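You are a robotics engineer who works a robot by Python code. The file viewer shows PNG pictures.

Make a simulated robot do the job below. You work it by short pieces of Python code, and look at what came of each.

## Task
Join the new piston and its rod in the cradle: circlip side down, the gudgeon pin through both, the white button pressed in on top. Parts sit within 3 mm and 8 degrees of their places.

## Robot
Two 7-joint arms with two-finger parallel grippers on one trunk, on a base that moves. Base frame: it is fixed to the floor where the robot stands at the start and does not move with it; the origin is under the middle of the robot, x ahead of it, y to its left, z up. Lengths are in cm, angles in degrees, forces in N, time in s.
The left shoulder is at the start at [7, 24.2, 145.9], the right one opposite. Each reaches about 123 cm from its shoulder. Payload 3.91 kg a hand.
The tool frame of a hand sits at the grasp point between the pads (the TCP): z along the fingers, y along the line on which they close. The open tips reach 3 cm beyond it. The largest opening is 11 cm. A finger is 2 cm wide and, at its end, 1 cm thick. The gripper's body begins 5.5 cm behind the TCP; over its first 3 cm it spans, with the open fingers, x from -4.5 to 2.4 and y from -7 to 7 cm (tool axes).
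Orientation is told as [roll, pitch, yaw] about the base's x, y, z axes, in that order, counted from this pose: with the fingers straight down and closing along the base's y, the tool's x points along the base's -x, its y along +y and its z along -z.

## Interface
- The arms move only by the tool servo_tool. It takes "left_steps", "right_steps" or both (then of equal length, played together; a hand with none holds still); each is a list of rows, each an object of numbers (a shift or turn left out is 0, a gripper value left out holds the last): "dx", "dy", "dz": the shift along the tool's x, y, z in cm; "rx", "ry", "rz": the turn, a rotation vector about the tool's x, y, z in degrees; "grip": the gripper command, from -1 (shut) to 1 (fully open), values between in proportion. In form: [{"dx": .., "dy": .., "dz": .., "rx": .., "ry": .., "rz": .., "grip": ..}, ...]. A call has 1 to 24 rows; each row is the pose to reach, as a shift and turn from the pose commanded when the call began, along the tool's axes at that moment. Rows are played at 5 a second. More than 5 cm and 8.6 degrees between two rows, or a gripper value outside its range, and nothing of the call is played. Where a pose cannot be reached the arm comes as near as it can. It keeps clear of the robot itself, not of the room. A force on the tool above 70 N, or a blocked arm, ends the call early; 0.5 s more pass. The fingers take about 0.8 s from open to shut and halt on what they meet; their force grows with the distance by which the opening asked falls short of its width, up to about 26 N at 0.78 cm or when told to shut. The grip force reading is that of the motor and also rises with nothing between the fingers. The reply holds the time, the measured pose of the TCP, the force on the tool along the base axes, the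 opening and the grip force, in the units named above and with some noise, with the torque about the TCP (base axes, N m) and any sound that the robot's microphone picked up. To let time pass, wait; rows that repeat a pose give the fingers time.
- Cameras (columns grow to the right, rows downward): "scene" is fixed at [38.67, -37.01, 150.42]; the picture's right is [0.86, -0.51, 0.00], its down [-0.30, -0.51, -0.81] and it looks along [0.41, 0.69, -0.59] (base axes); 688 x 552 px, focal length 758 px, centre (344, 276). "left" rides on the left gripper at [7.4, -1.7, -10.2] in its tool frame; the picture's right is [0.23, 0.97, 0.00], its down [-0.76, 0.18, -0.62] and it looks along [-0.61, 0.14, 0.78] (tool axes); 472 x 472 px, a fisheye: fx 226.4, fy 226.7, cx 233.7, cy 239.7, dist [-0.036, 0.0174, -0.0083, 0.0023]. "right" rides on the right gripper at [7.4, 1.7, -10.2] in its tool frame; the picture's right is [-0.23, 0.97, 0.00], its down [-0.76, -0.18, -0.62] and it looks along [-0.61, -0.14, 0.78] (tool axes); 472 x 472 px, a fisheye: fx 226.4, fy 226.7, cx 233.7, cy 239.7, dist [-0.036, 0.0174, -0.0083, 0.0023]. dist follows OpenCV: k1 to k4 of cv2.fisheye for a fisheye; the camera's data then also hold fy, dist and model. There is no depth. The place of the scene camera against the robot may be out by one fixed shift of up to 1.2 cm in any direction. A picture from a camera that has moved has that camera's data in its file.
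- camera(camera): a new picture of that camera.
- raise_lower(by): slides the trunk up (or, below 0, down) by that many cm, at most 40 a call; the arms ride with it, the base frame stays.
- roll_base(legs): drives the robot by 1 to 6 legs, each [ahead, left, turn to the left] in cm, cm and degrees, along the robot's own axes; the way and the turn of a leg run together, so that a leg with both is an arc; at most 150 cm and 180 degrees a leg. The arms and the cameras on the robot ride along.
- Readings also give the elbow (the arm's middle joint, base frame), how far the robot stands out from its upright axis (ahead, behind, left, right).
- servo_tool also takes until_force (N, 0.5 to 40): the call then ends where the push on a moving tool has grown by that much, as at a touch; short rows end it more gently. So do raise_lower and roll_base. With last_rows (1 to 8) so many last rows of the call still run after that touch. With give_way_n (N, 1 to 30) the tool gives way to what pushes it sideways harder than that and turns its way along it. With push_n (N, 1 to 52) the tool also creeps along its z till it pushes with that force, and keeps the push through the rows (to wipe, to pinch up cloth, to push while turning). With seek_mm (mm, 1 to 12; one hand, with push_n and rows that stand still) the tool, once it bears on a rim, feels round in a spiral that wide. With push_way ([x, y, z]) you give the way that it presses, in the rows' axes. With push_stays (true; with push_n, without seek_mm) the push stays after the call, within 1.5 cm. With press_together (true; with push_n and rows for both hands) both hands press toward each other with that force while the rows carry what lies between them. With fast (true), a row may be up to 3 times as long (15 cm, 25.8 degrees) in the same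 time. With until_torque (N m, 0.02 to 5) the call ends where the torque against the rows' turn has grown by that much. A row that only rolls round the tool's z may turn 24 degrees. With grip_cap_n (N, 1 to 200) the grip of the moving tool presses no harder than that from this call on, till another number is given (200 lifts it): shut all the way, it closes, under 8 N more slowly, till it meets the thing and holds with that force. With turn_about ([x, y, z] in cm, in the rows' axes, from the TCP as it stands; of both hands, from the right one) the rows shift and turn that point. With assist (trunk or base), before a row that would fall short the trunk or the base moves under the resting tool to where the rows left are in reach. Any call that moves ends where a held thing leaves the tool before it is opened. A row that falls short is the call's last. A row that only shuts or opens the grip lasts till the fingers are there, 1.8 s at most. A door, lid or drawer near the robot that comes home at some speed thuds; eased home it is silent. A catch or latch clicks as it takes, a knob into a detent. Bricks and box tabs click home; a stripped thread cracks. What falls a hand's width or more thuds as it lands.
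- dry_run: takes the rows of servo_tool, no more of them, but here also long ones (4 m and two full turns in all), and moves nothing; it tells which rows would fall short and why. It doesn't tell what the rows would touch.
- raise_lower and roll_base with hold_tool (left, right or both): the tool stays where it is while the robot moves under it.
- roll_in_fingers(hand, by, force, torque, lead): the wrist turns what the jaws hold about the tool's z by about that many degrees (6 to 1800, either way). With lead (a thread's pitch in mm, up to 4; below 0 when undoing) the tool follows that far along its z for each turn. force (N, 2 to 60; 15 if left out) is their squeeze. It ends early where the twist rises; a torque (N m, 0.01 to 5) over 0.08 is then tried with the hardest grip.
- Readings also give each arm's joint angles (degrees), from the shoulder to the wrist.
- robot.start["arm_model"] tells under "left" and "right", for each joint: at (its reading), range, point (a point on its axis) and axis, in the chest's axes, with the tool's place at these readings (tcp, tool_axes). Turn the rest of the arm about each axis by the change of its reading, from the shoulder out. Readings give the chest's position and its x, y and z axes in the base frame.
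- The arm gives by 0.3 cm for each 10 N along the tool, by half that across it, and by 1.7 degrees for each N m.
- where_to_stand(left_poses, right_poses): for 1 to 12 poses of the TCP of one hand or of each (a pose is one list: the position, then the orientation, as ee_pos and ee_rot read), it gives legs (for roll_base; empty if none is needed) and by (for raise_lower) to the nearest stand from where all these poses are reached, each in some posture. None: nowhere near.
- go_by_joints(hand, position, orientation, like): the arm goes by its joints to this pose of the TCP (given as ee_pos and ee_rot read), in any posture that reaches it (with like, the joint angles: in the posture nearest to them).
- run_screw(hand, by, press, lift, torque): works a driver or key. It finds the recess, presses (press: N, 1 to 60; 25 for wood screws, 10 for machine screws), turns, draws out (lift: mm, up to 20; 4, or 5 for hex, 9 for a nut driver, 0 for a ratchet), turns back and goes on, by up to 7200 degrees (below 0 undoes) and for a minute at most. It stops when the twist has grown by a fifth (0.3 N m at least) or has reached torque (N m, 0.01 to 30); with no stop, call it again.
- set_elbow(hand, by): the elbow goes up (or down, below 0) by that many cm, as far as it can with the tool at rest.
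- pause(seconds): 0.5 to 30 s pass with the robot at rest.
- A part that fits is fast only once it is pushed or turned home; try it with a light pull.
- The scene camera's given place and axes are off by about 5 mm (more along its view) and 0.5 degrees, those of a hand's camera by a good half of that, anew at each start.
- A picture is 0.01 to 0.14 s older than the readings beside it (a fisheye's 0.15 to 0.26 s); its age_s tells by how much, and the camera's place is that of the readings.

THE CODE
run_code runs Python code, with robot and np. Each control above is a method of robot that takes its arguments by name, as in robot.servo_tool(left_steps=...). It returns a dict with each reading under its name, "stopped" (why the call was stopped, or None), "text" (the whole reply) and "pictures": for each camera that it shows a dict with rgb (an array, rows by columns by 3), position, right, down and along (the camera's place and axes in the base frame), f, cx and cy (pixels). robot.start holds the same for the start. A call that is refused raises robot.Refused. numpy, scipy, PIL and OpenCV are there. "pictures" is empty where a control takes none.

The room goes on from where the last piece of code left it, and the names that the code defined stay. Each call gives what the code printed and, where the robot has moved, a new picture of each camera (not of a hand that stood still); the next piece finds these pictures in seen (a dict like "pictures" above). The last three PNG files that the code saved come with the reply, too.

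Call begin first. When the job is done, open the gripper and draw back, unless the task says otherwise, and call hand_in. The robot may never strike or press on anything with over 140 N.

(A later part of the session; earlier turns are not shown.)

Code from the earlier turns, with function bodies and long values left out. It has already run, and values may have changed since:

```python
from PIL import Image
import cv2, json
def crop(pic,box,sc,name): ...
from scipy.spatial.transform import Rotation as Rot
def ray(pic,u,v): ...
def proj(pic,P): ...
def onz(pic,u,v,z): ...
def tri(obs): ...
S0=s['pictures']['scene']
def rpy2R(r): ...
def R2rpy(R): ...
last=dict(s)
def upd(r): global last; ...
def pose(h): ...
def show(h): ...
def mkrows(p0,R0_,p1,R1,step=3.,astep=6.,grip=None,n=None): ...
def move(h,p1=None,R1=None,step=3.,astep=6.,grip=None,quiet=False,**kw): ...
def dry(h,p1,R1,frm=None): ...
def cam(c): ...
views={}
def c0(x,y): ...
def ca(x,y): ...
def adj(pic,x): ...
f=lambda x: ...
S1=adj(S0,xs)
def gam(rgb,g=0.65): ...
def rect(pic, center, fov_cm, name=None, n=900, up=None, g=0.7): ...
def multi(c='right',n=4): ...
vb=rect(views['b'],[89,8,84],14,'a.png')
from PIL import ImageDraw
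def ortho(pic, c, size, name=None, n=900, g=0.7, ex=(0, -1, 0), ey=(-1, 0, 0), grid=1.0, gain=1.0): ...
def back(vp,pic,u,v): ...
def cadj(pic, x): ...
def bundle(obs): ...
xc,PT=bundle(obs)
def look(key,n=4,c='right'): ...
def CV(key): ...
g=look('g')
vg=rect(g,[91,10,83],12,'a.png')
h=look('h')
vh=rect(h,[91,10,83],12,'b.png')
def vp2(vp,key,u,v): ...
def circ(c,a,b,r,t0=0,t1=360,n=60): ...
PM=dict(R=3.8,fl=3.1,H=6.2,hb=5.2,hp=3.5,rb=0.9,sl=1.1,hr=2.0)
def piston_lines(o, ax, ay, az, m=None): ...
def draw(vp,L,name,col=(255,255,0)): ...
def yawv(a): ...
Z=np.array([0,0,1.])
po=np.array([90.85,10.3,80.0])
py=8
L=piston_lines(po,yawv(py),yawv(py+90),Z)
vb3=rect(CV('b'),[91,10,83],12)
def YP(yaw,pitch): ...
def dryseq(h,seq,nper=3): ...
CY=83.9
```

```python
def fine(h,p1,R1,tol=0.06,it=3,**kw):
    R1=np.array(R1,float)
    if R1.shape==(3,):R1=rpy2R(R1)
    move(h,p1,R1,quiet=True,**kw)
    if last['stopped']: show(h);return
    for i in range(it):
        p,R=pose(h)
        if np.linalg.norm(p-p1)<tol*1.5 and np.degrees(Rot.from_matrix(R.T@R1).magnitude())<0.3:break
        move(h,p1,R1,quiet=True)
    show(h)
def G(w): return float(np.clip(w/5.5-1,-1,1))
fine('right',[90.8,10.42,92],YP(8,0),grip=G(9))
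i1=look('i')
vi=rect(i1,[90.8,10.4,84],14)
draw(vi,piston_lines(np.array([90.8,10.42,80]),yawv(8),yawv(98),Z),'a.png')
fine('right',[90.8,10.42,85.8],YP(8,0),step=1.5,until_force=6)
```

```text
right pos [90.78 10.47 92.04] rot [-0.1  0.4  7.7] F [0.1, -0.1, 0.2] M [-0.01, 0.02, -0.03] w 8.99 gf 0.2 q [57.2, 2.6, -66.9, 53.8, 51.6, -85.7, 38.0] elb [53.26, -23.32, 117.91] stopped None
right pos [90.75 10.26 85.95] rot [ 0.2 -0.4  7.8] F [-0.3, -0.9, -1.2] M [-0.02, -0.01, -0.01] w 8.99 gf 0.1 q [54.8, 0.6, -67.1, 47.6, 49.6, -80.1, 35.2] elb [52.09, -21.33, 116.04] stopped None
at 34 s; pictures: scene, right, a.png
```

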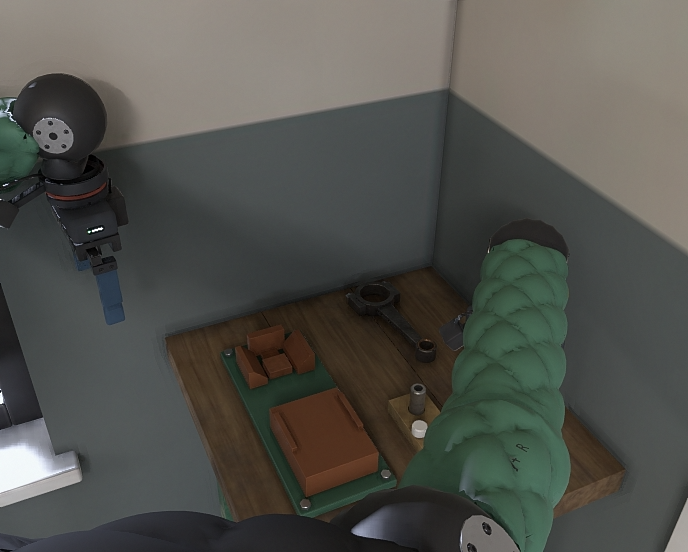

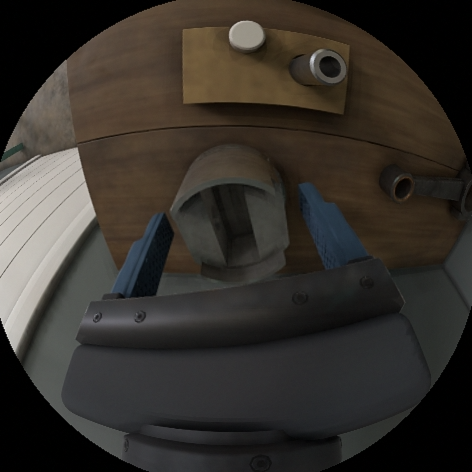

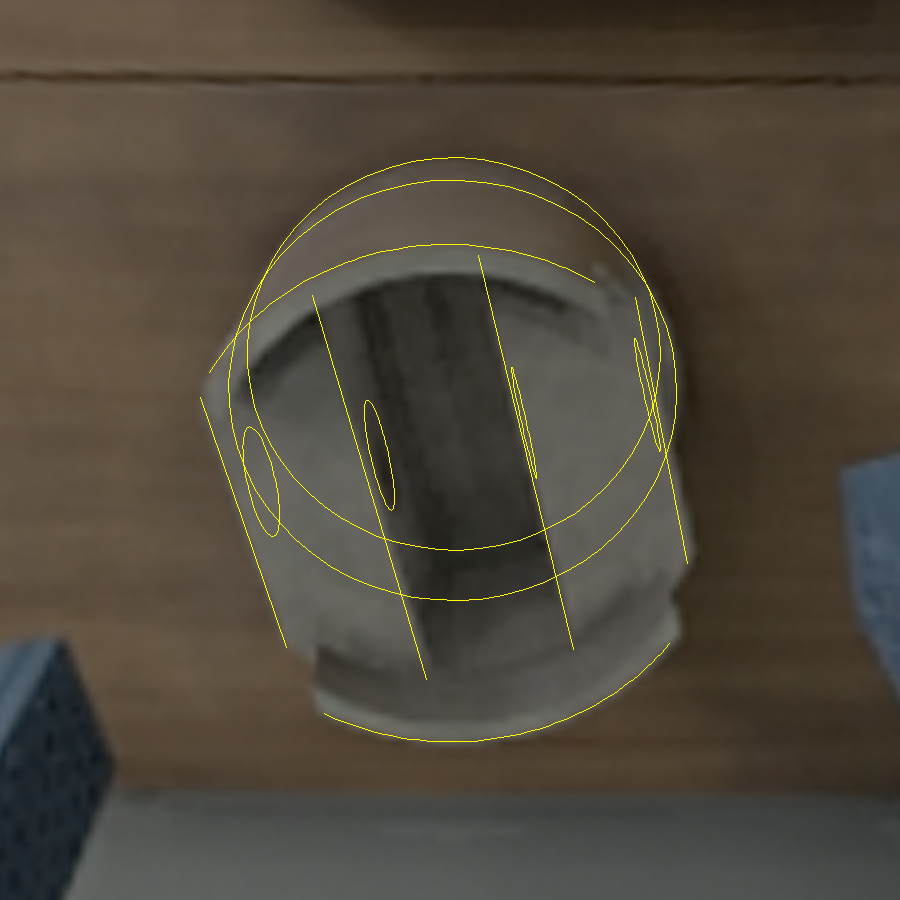

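```python
def grip(h,g,n=2,**kw):
    r=upd(robot.servo_tool(**{h+'_steps':[{'grip':g}]*n},**kw));show(h);return r
for i in range(4):
    upd(robot.pause(seconds=0.5));print(last['right_ee_pos'],last['right_ee_rot'],last['right_ft_force'])
grip('right',G(6.9))
grip('right',-1,3)
p,R=pose('right');zg=p[2]
move('right',p+[0,0,2.5],R,step=1)
upd(robot.pause(seconds=1));show('right')
```

```text
[90.75, 10.27, 85.94] [0.2, -0.4, 7.8] [0.2, -0.9, 0.7]
[90.71, 10.26, 85.94] [0.1, -0.4, 8.2] [-0.4, -0.2, -0.1]
[90.7, 10.24, 85.93] [0.1, -0.4, 8.3] [1.9, 0.6, -0.2]
[90.7, 10.24, 85.94] [0.1, -0.4, 8.3] [-0.4, -0.1, 0.4]
right pos [90.74 10.23 85.92] rot [ 0.1 -0.3  8.3] F [-0.3, 0.1, 0.4] M [-0.02, 0.01, 0.03] w 6.89 gf 0.1 q [54.9, 0.5, -67.1, 47.4, 49.7, -80.2, 34.7] elb [52.14, -21.15, 116.1] stopped None
right pos [90.74 10.24 85.95] rot [ 0.3 -0.3  8.2] F [-1.6, 0.8, 0.5] M [-0.04, -0.01, 0.01] w 6.4 gf 26.3 q [54.8, 0.6, -67.0, 47.6, 49.7, -80.0, 34.6] elb [52.09, -21.18, 115.97] stopped None
right pos [90.76 10.15 88.34] rot [ 0.1 -0.3  8.2] F [-0.2, 0.9, -0.5] M [-0.02, -0.03, 0.01] w 0.0 gf 19.3 q [55.9, 2.0, -67.8, 50.9, 51.0, -82.1, 36.4] elb [52.45, -22.6, 116.99] stopped stopped in row 3 (right hand): the held thing left the tool; the commanded pose is now the measured one
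right pos [90.75 10.14 88.34] rot [ 0.1 -0.3  8.2] F [-0.2, -0.7, -0.1] M [-0.01, -0.01, -0.05] w 0.0 gf 19.4 q [55.9, 2.0, -67.8, 50.9, 51.0, -82.1, 36.4] elb [52.45, -22.6, 116.99] stopped None
at 41 s; pictures: scene, right
```

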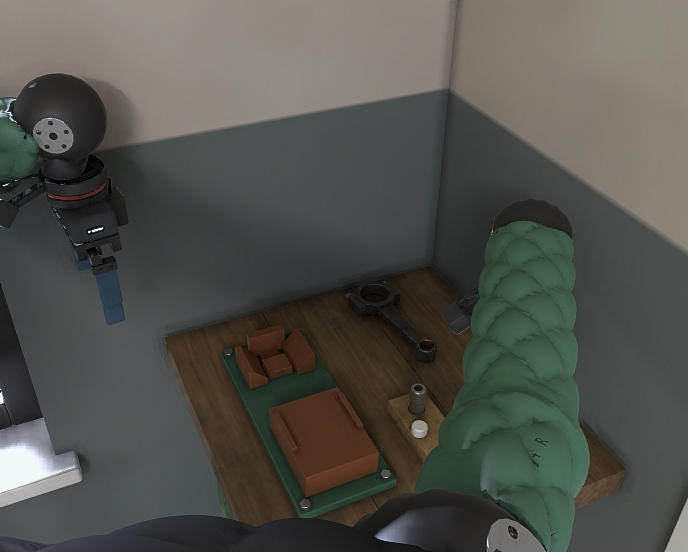

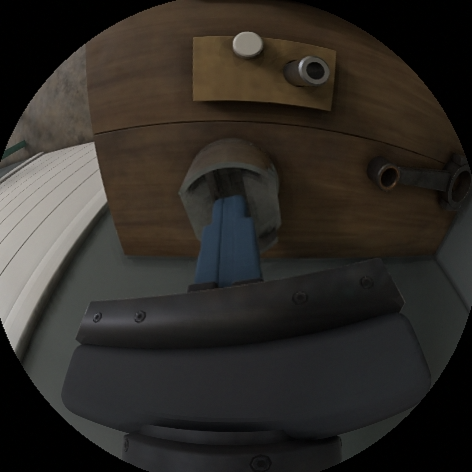

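```python
print(last['text'])
j=look('j')
def intool(pic,tcp):
    p,R=tcp;q=dict(pic);q['position']=R.T@(np.array(pic['position'])-p)
    for k in('right','down','along'):q[k]=R.T@np.array(pic[k])
    return q
jt=intool(j,views['j']['tcp'])
vj=rect(j,[90.8,10.4,84],14)
draw(vj,piston_lines(np.array([90.8,10.42,80]),yawv(8),yawv(98),Z),'a.png')
def fing(w,zt=3):
    L=[]
    for sg in(1,-1):
        y=sg*w/2
        L.append(np.array([[1,y,-3],[1,y,zt],[-1,y,zt],[-1,y,-3]]));L.append(np.array([[1,y,zt],[1,y+sg,zt],[1,y+sg,0]]))
        L.append(np.array([[1,y,0],[-1,y,0]]))
    return L
vt=rect(jt,[0,0,1],12);draw(vt,fing(0),'b.png')
it_=intool(i1,views['i']['tcp']);vt=rect(it_,[0,0,1],16);draw(vt,fing(9),'c.png')
print(jt['position'])
```

```text
clock: 40.8
left_ee_pos: [51.32, 38.44, 99.84]
left_ee_rot: [-0.2, 0.0, 0.0]
left_ft_force: [-0.3, -0.1, 0.4]
left_mean force: [0.11, 0.02, -0.06]
left_moment: [0.02, 0.04, -0.01]
left_gripper_width: 10.98
left_grip_force: 0.0
left_joint angles: [-4.8, 35.3, -2.3, 127.6, 38.6, -114.1, 24.4]
left_elbow: [7.07, 55.56, 101.31]
right_ee_pos: [90.75, 10.14, 88.34]
right_ee_rot: [0.1, -0.3, 8.2]
right_ft_force: [-0.2, -0.7, -0.1]
right_mean force: [-0.01, -0.29, 0.12]
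right_moment: [-0.01, -0.01, -0.05]
right_gripper_width: 0.0
right_grip_force: 19.4
right_joint angles: [55.9, 2.0, -67.8, 50.9, 51.0, -82.1, 36.4]
right_elbow: [52.45, -22.6, 116.99]
trunk travel left (down, up): [-90.4, 3.6]
robot x, y, heading: [0.02, -0.11, -0.0]
stands out: [96.6, 27.0, 65.1, 32.2]
chest position: [1.13, 0.55, 145.82]
chest axes: [[1.0, 0.0, -0.0081], [0.0, 1.0, -0.0033], [0.0081, 0.0033, 1.0]]
[  7.5    1.93 -10.35]
at 41 s; pictures: scene, a.png, b.png, c.png
```

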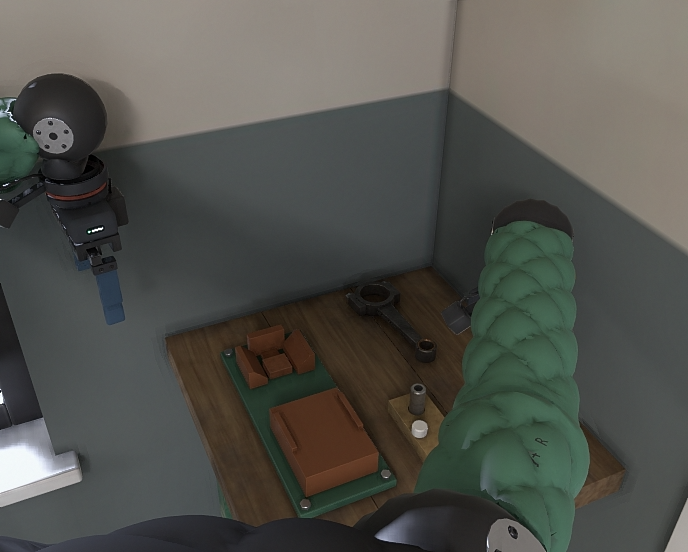

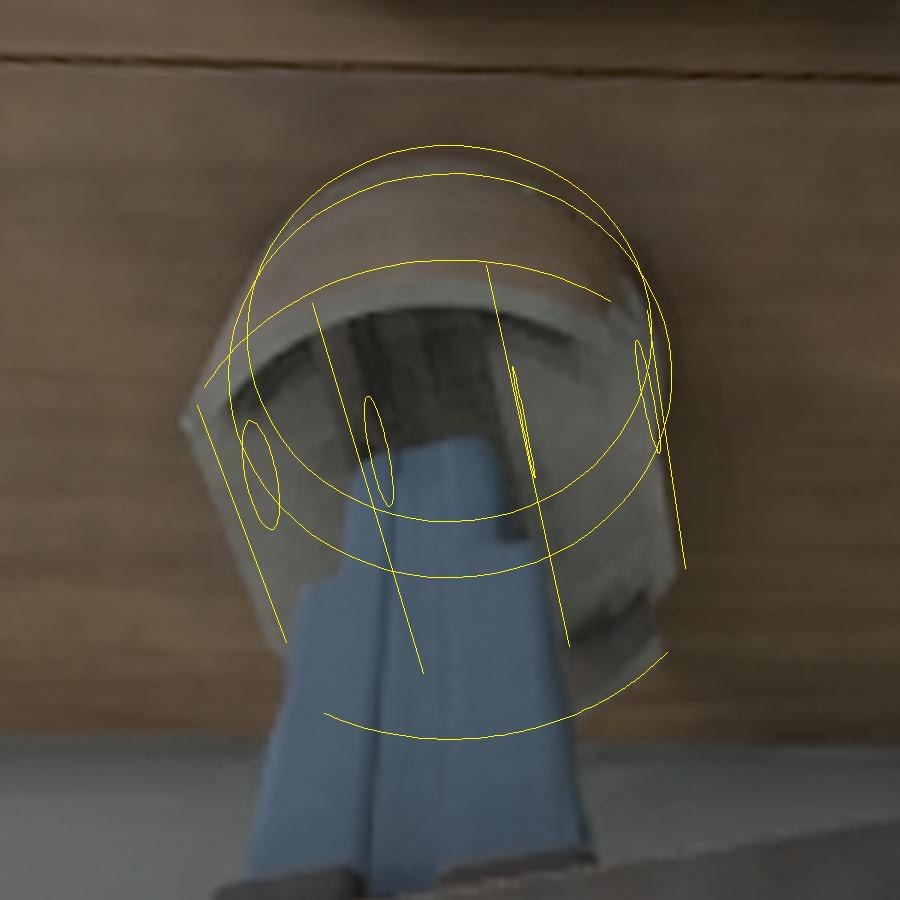

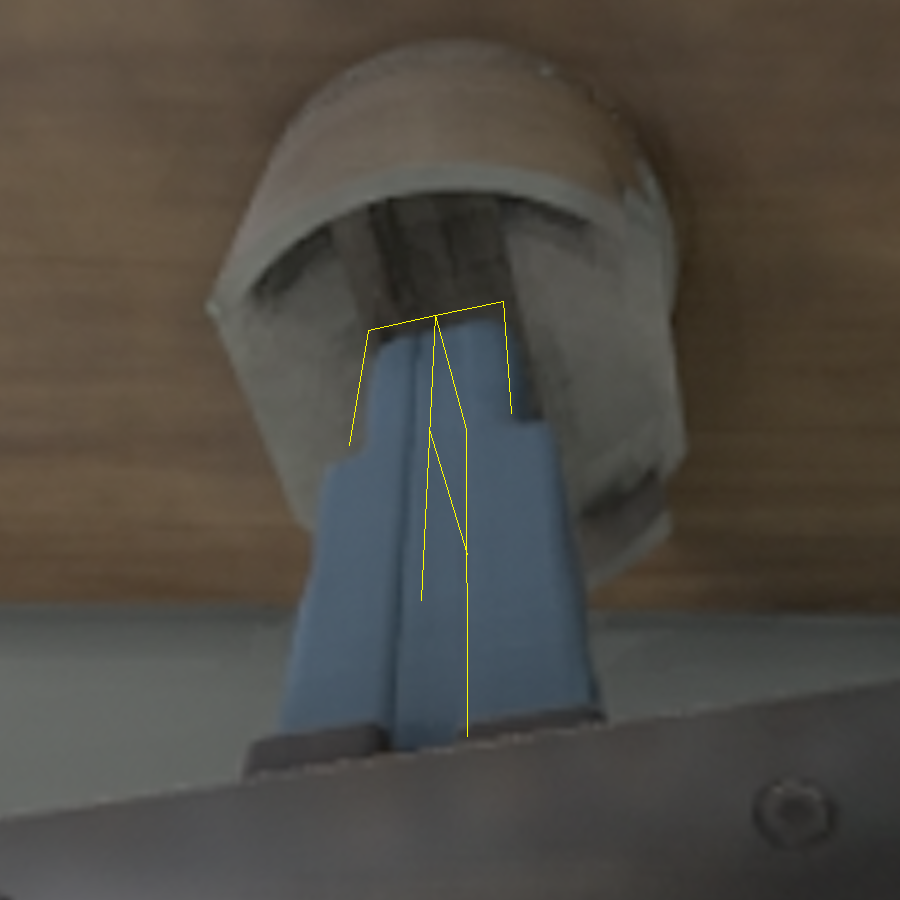

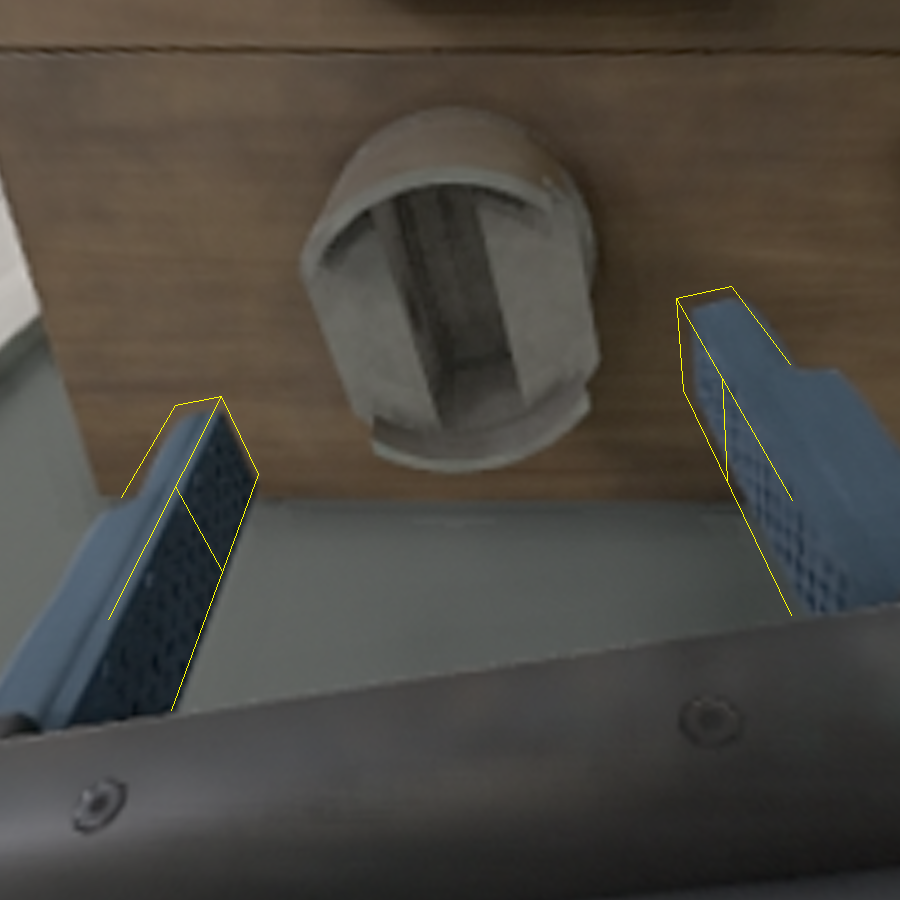

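```python
vtb=rect(jt,[0,0,1],12);vtc=rect(it_,[0,0,1],16)
def sh(v,dy):
    q=dict(v);q['position']=v['position']+[0,dy,0];return q
print('L tip',tri([(vtb,417,335),(sh(vtc,4.5),222,412)]))
print('R tip',tri([(vtb,417,335),(sh(vtc,-4.5),692,310)]))
print('both',tri([(sh(vtc,4.5),222,412),(sh(vtc,-4.5),692,310)]))
print('both far corner',tri([(sh(vtc,4.5),256,475),(sh(vtc,-4.5),698,395)]))
print('L step',tri([(vtb,328,466),(sh(vtc,4.5),102,515)]))
print('R step',tri([(vtb,550,422),(sh(vtc,-4.5),836,372)]))
crop(S0,(40,180,160,340),6,'a.png')
print(proj(S1,[[51.38,38.4-5.5,99.87],[51.38,38.4-5.5,96.87],[51.38,38.4-5.5,99.87+5.5]]))
```

```text
L tip (array([ 0.36, -0.45,  3.67]), [0.05, 0.05])
R tip (array([ 1.53, -0.07,  1.43]), [0.02, 0.02])
both (array([0.96, 0.15, 2.44]), [0.02, 0.02])
both far corner (array([-0.78,  0.16,  2.53]), [0.07, 0.07])
L step (array([ 0.96, -1.25, -0.33]), [0.02, 0.02])
R step (array([ 1.08,  1.45, -0.51]), [0.03, 0.03])
[[106.05 298.99]
 [110.9  319.97]
 [ 96.6  258.12]]
at 41 s; pictures: a.png
```

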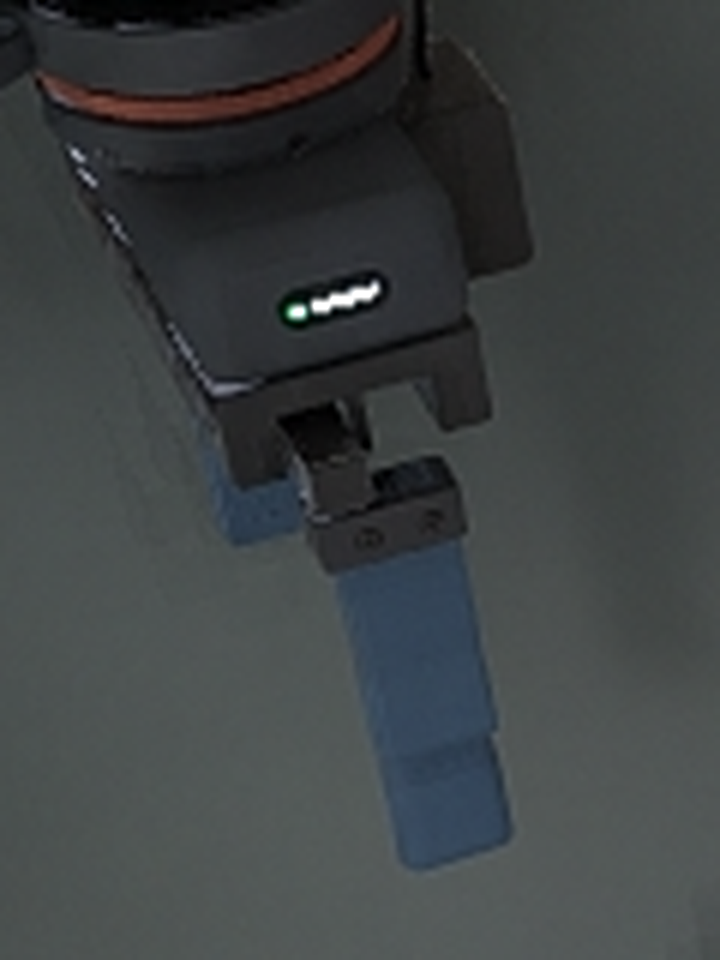

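```python
def meanF(h='right',t=1.0):
    upd(robot.pause(seconds=t));return np.array(last[h+'_mean force'])
p,R=pose('right')
move('right',p+[0,0,2],R,quiet=True)
grip('right',G(9))
k=look('k')
vk=rect(k,[90.8,10.4,84],14)
draw(vk,piston_lines(np.array([91.0,10.2,80]),yawv(8),yawv(98),Z),'a.png')
move('right',[91.0,10.2,85.4],YP(8,0),step=1.5,until_force=5)
print(meanF())
grip('right',G(6.9))
grip('right',-1,3)
print(meanF())
k2=look('k2');rect(k2,[90.8,10.4,84],14,'b.png')
for i in range(3):
    r=upd(robot.servo_tool(right_steps=[{'dz':-0.15},{'dz':-0.3}]));print(meanF());show('right')
k3=look('k3');rect(k3,[90.8,10.4,85],14,'c.png')
```

```text
right pos [90.57 10.15 90.24] rot [ 0.  -0.1  8.3] F [-0.6, -0.3, 0.6] M [0.01, -0.02, -0.03] w 9.01 gf 0.1 q [56.3, 2.9, -67.2, 53.6, 51.1, -84.3, 37.4] elb [53.0, -23.28, 116.96] stopped None
right pos [91.3  10.2  85.67] rot [0.  0.  8.3] F [-0.3, -0.3, -0.4] M [0.0, 0.0, -0.01] w 9.01 gf 0.0 q [55.3, -0.1, -67.3, 45.7, 50.1, -79.8, 34.0] elb [52.19, -20.64, 116.4] stopped None
[-0.12 -0.04 -0.29]
right pos [91.34 10.39 85.46] rot [-0.1  0.1  7.7] F [0.3, 0.7, -0.3] M [0.01, -0.01, 0.03] w 6.88 gf 0.0 q [55.3, -0.2, -67.2, 45.5, 50.0, -79.8, 34.4] elb [52.43, -20.26, 116.24] stopped None
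right pos [91.34 10.38 85.48] rot [ 0.1 -0.2  7.8] F [-1.1, -1.3, -0.8] M [0.08, -0.01, 0.0] w 6.39 gf 26.0 q [55.3, -0.1, -67.1, 45.7, 50.0, -79.6, 34.3] elb [52.62, -20.66, 116.4] stopped None
[-0.93 -0.55  0.32]
[ 0.06 -0.04 -3.59]
right pos [91.29 10.12 85.73] rot [ 0.  -0.1  7.8] F [0.1, -0.5, -4.7] M [0.02, -0.02, 0.01] w 6.39 gf 26.2 q [55.2, 0.0, -67.1, 46.1, 49.9, -79.9, 34.6] elb [52.28, -20.92, 116.18] stopped None
[-0.19  0.02 -3.85]
right pos [91.25 10.36 85.96] rot [ 0.  -0.1  7.8] F [-1.0, -0.2, -3.8] M [-0.01, -0.02, -0.02] w 6.39 gf 25.4 q [55.2, 0.2, -67.1, 46.5, 49.9, -80.1, 34.7] elb [52.3, -20.88, 116.3] stopped None
[ 0.02  0.02 -3.66]
right pos [91.15 10.24 86.32] rot [ 0.  -0.1  7.8] F [0.5, 1.3, -3.7] M [0.02, -0.01, -0.01] w 6.39 gf 26.2 q [55.4, 0.2, -66.9, 46.8, 49.9, -80.5, 34.8] elb [52.45, -21.04, 116.45] stopped None
at 56 s; pictures: scene, right, a.png, b.png, c.png
```

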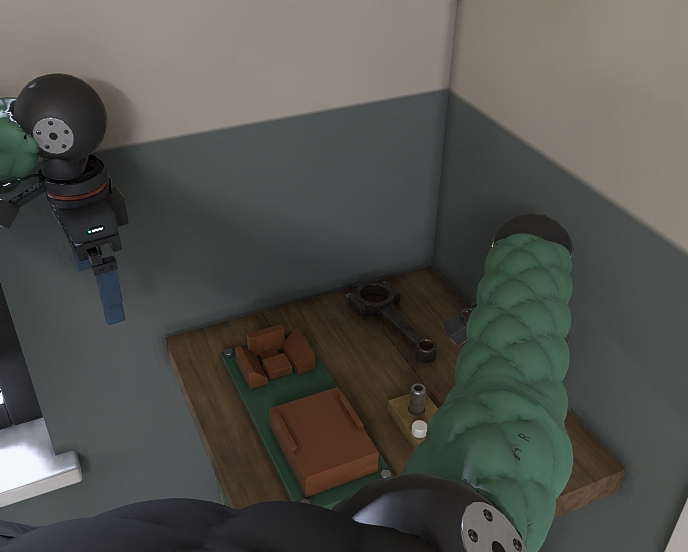

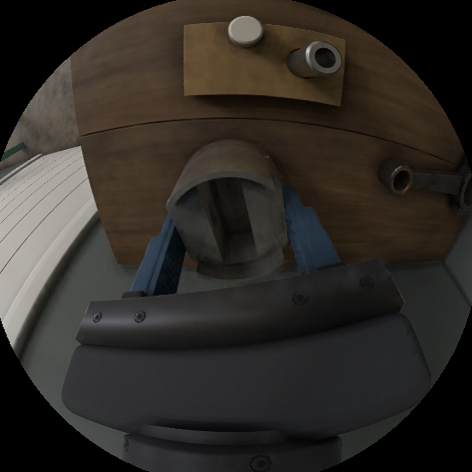

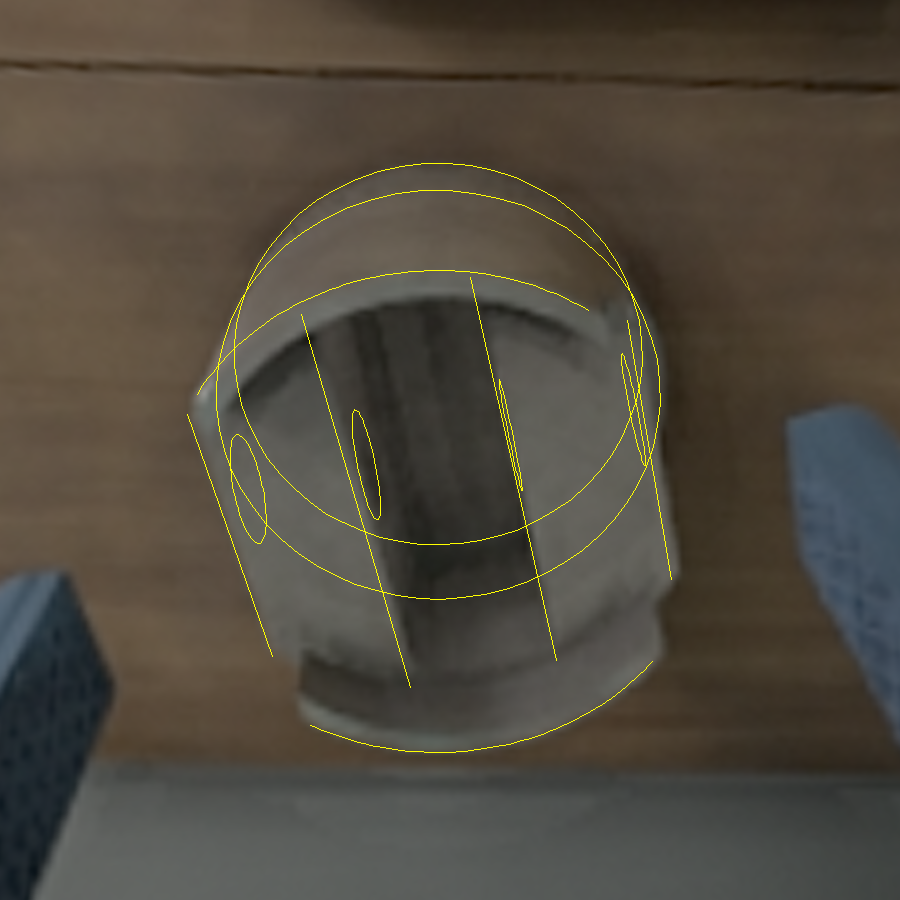

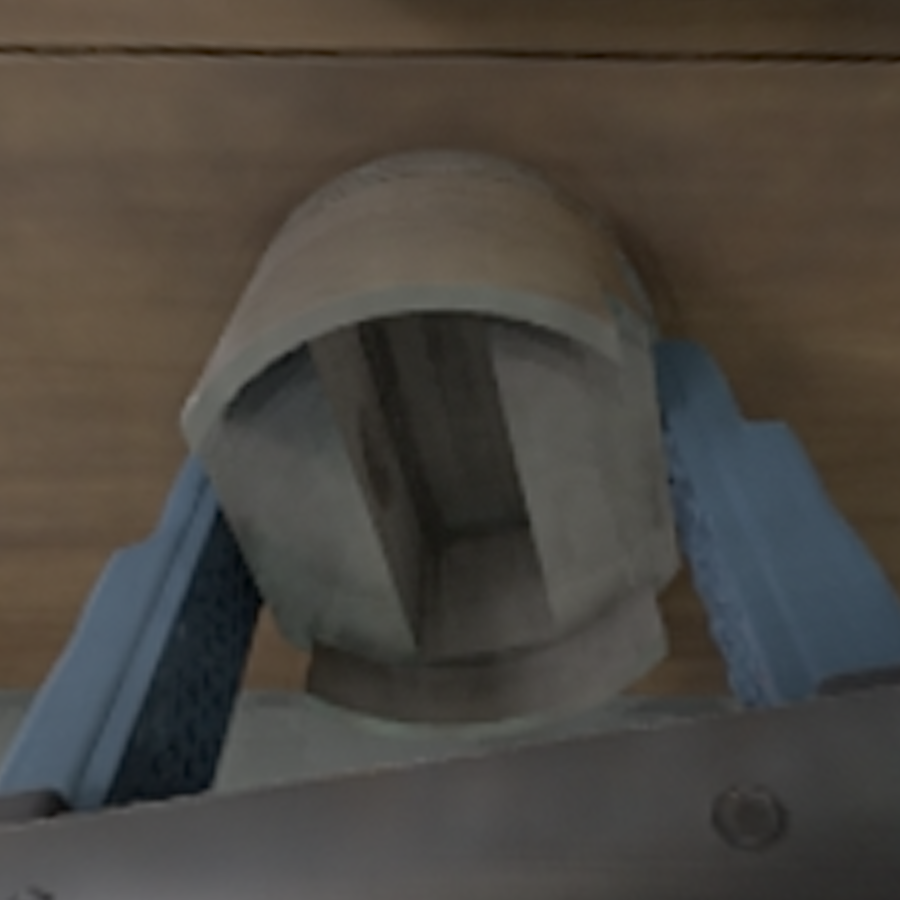

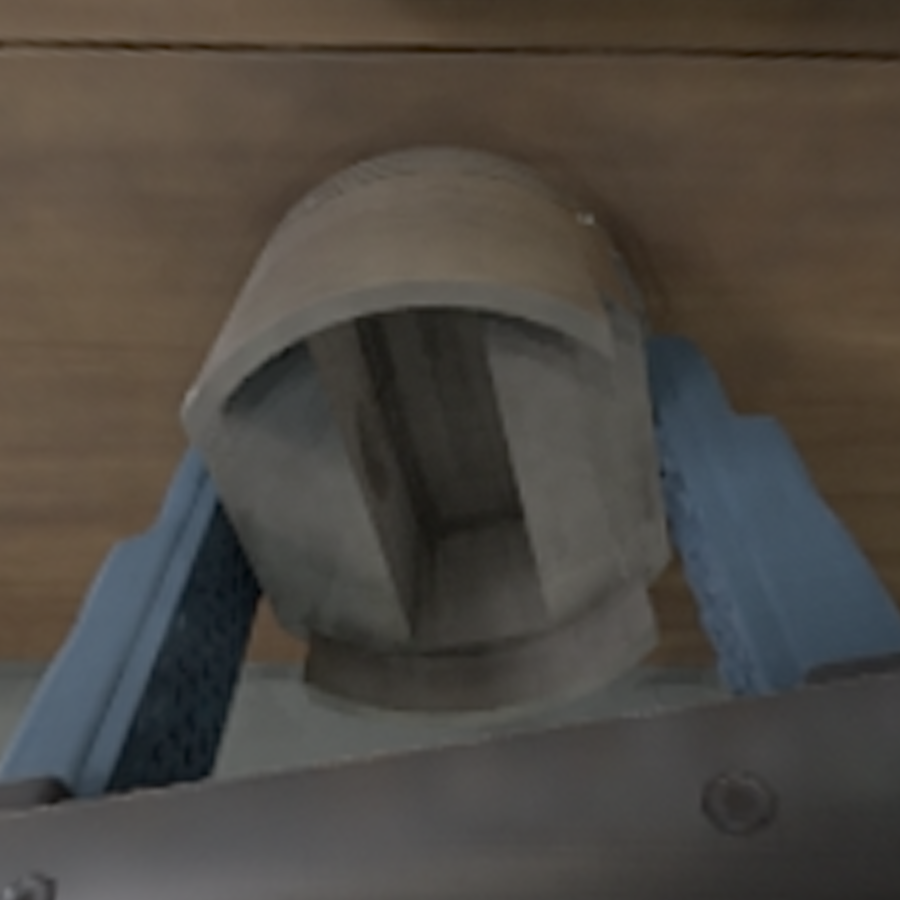

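```python
def flow(a,b,box):
    x0,y0,x1,y1=box
    A_=cv2.cvtColor(a['rgb'].astype(np.float32),cv2.COLOR_RGB2GRAY)[y0:y1,x0:x1];B_=cv2.cvtColor(b['rgb'].astype(np.float32),cv2.COLOR_RGB2GRAY)[y0:y1,x0:x1]
    W=np.eye(2,3,dtype=np.float32)
    try: cc,W=cv2.findTransformECC(A_,B_,W,cv2.MOTION_TRANSLATION,(3,100,1e-5),None,3)
    except Exception as e: return None
    return W[:,2],round(cc,3)
print(meanF(t=4));k4=look('k4')
print(flow(k2,k3,(185,165,280,260)),flow(k3,k4,(185,165,280,260)))
p,R=pose('right')
move('right',[87.3,5.0,86.6],YP(-18,0),step=0.4,astep=2)
print(meanF());k5=look('k5');print(flow(k4,k5,(185,165,280,260)))
```

```text
[ 0.11  0.14 -3.89]
(array([ 0.01, -0.04], dtype=float32), 0.995) (array([0.04, 0.13], dtype=float32), 0.994)
right pos [87.49  5.1  86.66] rot [ -0.1  -0.1 -17.6] F [-0.1, 0.7, -4.0] M [-0.01, 0.0, 0.04] w 6.39 gf 26.4 q [50.8, 8.3, -64.4, 61.1, 47.5, -85.0, 63.2] elb [49.82, -28.61, 112.96] stopped None
[-0.01 -0.04 -3.69]
(array([ 0.33, -0.42], dtype=float32), 0.872)
at 66 s; pictures: scene, right
```

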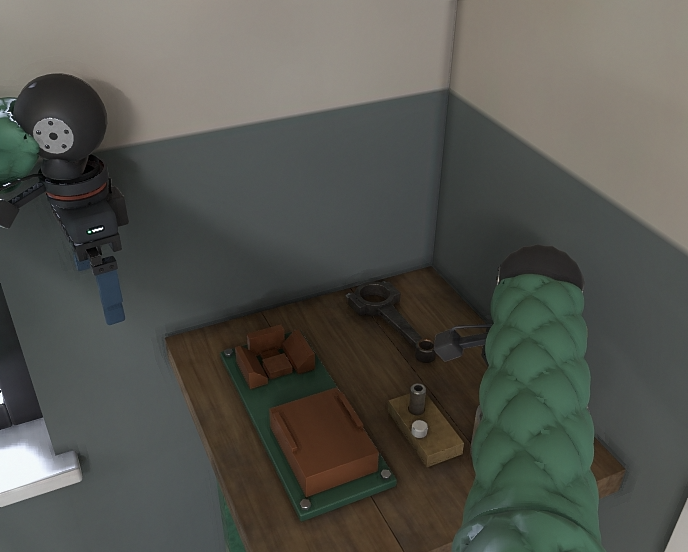

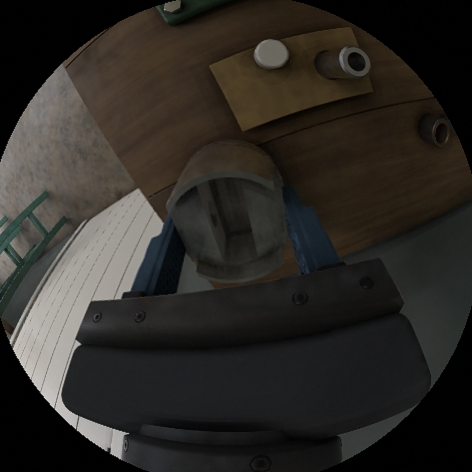

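```python
p,R=pose('right')
move('right',[p[0],p[1],85.75],R,step=0.3)
print(meanF())
for cap in (16,10,6,4,2.5):
    r=upd(robot.servo_tool(right_steps=[{'grip':-1}]*3,grip_cap_n=cap))
    print(cap,meanF(),last['right_gripper_width'],last['right_grip_force'],last['right_ee_pos'],r['stopped'])
    if last['right_mean force'][2]>-2: break
```

```text
right pos [87.29  5.02 85.63] rot [  0.   -0.1 -17.8] F [-0.6, 0.2, -4.1] M [0.0, -0.02, -0.02] w 6.39 gf 25.5 q [50.4, 8.0, -64.4, 60.2, 47.1, -84.1, 63.0] elb [49.74, -28.59, 113.0] stopped None
[-0.01  0.22 -4.02]
16 [-0.11  0.22 -3.85] 6.4 15.7 [87.28, 5.0, 85.66] None
10 [-0.08  0.01 -3.54] 6.4 10.5 [87.26, 5.06, 85.66] None
6 [ 0.   -0.22 -3.65] 6.4 5.5 [87.34, 5.01, 85.74] None
4 [-0.04  0.19 -3.59] 6.4 5.1 [87.33, 5.01, 85.74] None
2.5 [ 0.25  0.44 -1.32] 6.4 2.5 [87.34, 5.06, 85.69] None
at 76 s; pictures: scene, right
```

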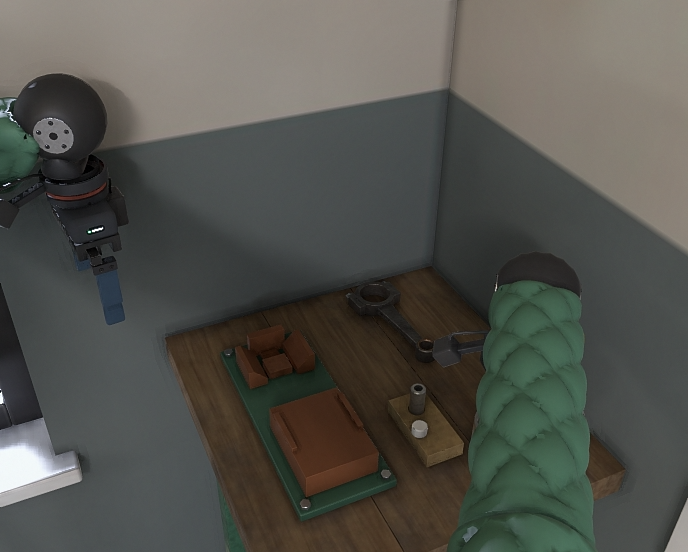

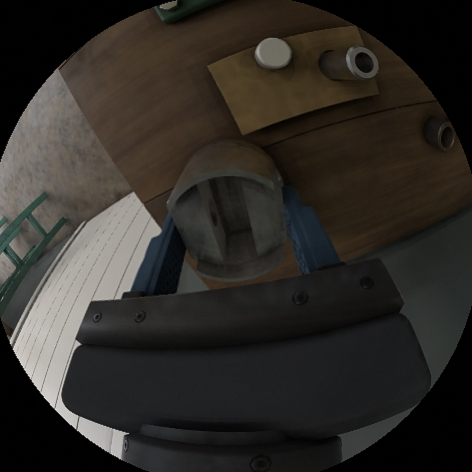

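```python
upd(robot.servo_tool(right_steps=[{'grip':G(8.6)}]*3,grip_cap_n=200))
p,R=pose('right')
move('right',p+[0,0,7],R,step=1.5)
l=look('l')
pc=np.array([86.99,5.17,80]);pyaw=-17.8
vl=rect(l,pc+[0,0,4],12);draw(vl,piston_lines(pc,yawv(pyaw),yawv(pyaw+90),Z),'a.png')
Rg=YP(pyaw+90,-45);zg=Rg[:,2];print(Rg)
move('right',[84,0,96],YP(40,-15),grip=1)
move('right',pc+[0,0,3.2]-zg*(2.43+9),Rg)
m=look('m')
vm=rect(m,pc+[0,0,3.2],12,up=[0,0,1]);draw(vm,piston_lines(pc,yawv(pyaw),yawv(pyaw+90),Z),'b.png')
```

```text
right pos [87.24  4.89 92.9 ] rot [  0.2  -0.2 -17.7] F [0.7, 0.1, 0.2] M [-0.02, 0.03, 0.03] w 8.57 gf 0.0 q [52.6, 10.2, -63.2, 67.2, 49.0, -90.1, 65.7] elb [50.87, -30.36, 114.69] stopped None
[[-0.22 -0.95  0.22]
 [-0.67  0.31  0.67]
 [-0.71  0.   -0.71]]
right pos [84.01  0.19 95.99] rot [  0.2 -14.9  39.7] F [-0.1, -0.1, -0.2] M [0.0, -0.02, 0.0] w 10.98 gf 0.0 q [53.3, 23.6, -69.7, 85.5, 52.5, -75.9, 16.4] elb [48.73, -42.76, 116.3] stopped None
right pos [84.79 -2.61 91.31] rot [ -0.2 -45.1  72.5] F [0.5, -0.3, 0.2] M [-0.05, -0.01, 0.05] w 10.98 gf 0.0 q [44.6, 29.5, -63.5, 81.2, 79.1, -46.1, -40.5] elb [42.51, -48.17, 112.41] stopped None
at 85 s; pictures: scene, right, a.png, b.png
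```

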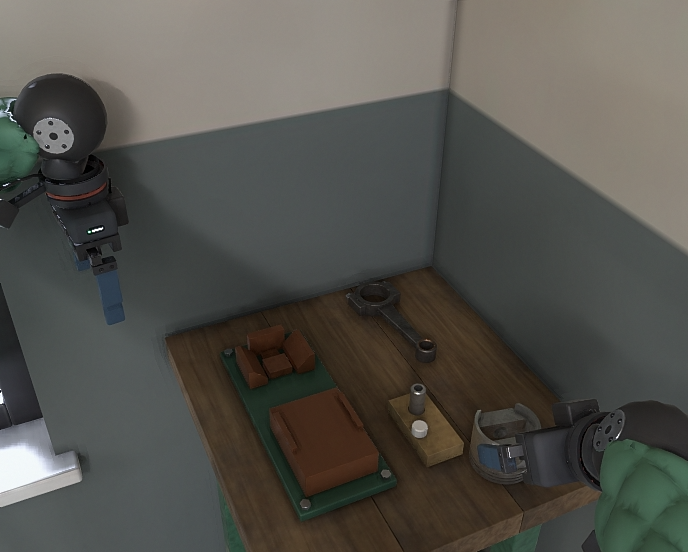

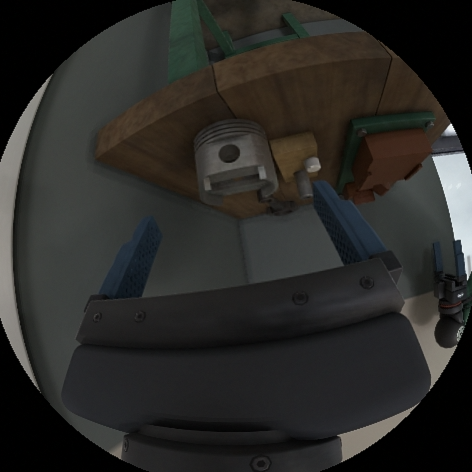

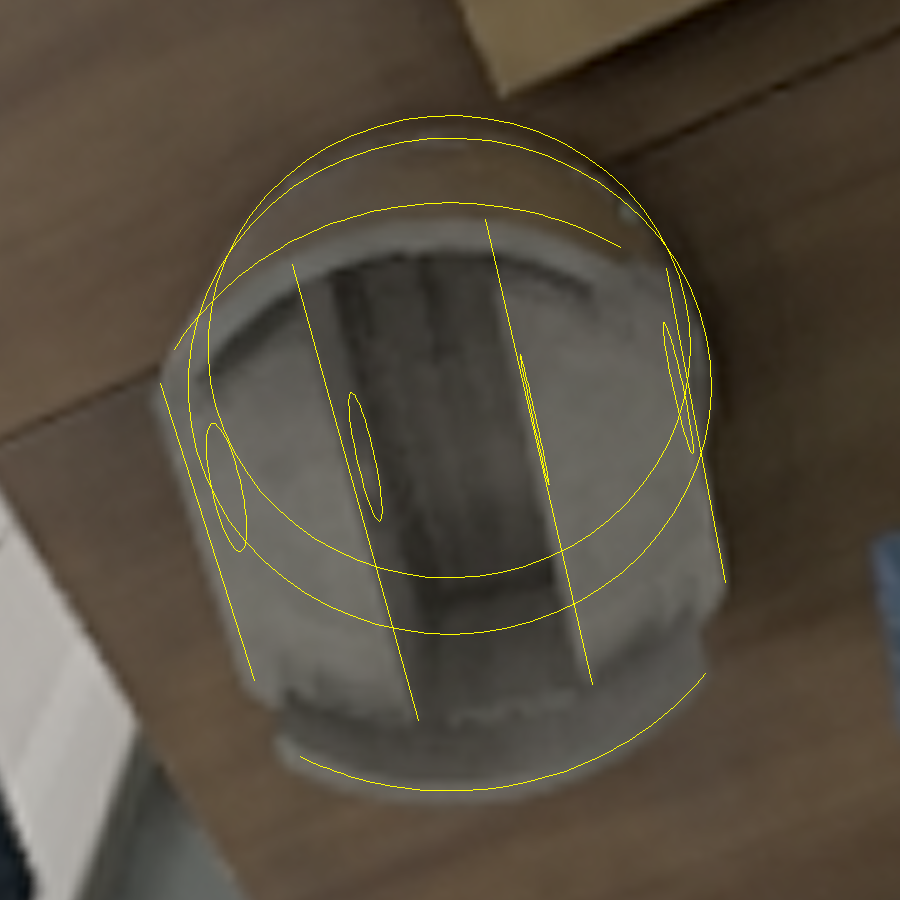

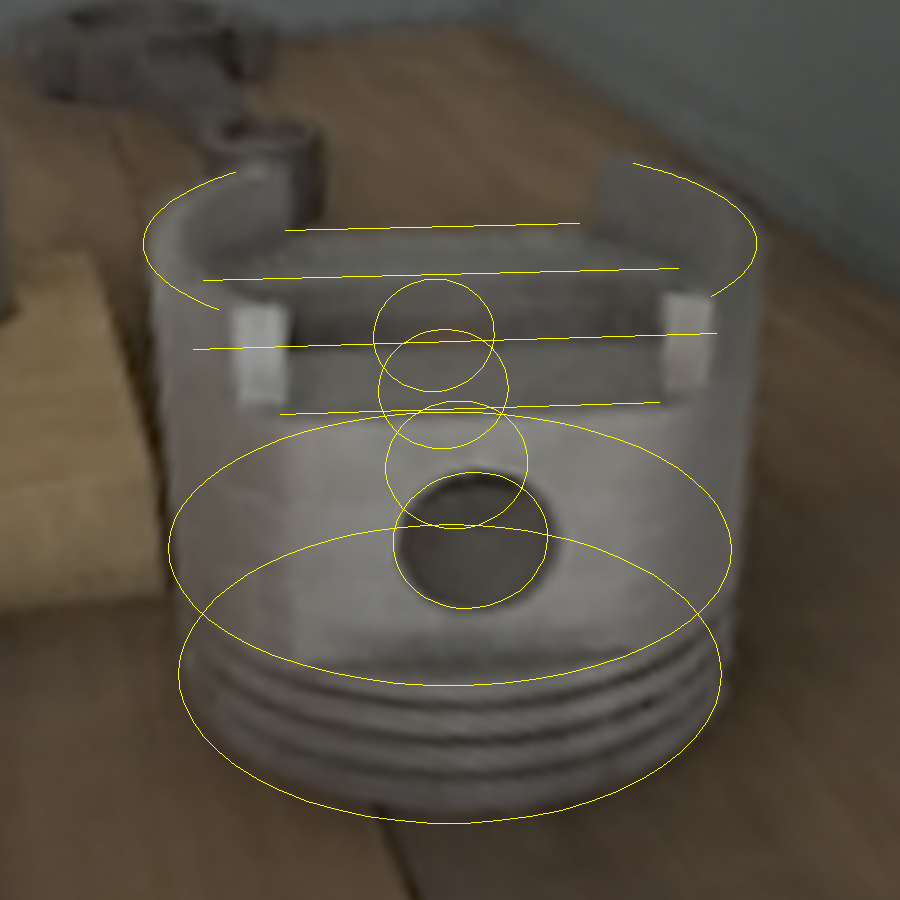

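```python
pc=np.array([87.07,5.07,80]);PM.update(R=3.85,fl=3.2,rb=0.92,H=6.35)
tg=pc+[0,0,3.2]-zg*2.43
move('right',tg-zg*3,Rg,step=1.5,grip=G(9.6),until_force=5)
fine('right',tg,Rg,step=1)
n_=look('n')
vn=rect(n_,pc+[0,0,3.2],13,up=[0,0,1]);draw(vn,piston_lines(pc,yawv(pyaw),yawv(pyaw+90),Z),'a.png')
grip('right',G(8.2))
grip('right',-1,3)
print(meanF())
n2=look('n2')
vn2=rect(n2,pc+[0,0,3.2],13,up=[0,0,1]);draw(vn2,piston_lines(pc,yawv(pyaw),yawv(pyaw+90),Z),'b.png')
```

```text
right pos [85.65  1.47 86.91] rot [ -0.2 -44.9  72.3] F [0.1, 0.1, -0.4] M [0.01, 0.05, -0.03] w 9.61 gf 0.1 q [43.9, 24.1, -64.2, 74.3, 78.4, -44.2, -43.1] elb [43.23, -43.16, 110.86] stopped None
right pos [86.55  3.37 84.93] rot [ -0.1 -45.2  71.9] F [-1.0, 0.3, -0.2] M [0.03, 0.0, 0.0] w 9.61 gf 0.1 q [44.2, 21.3, -65.0, 70.2, 79.0, -42.5, -44.6] elb [43.86, -40.8, 109.82] stopped None
right pos [86.63  3.42 85.02] rot [  0.  -45.2  71.9] F [0.6, 0.3, 0.8] M [0.06, 0.01, 0.0] w 8.16 gf 0.0 q [44.2, 21.3, -65.0, 70.2, 78.9, -42.6, -44.5] elb [43.93, -40.86, 110.13] stopped None
right pos [86.59  3.25 85.06] rot [ -0.1 -45.   71.9] F [1.7, -1.7, 2.0] M [0.06, 0.05, -0.02] w 7.55 gf 25.9 q [44.2, 21.3, -65.1, 70.3, 78.6, -42.6, -44.2] elb [44.18, -40.99, 110.13] stopped None
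[ 1.29 -1.64  1.92]
at 94 s; pictures: scene, right, a.png, b.png
```

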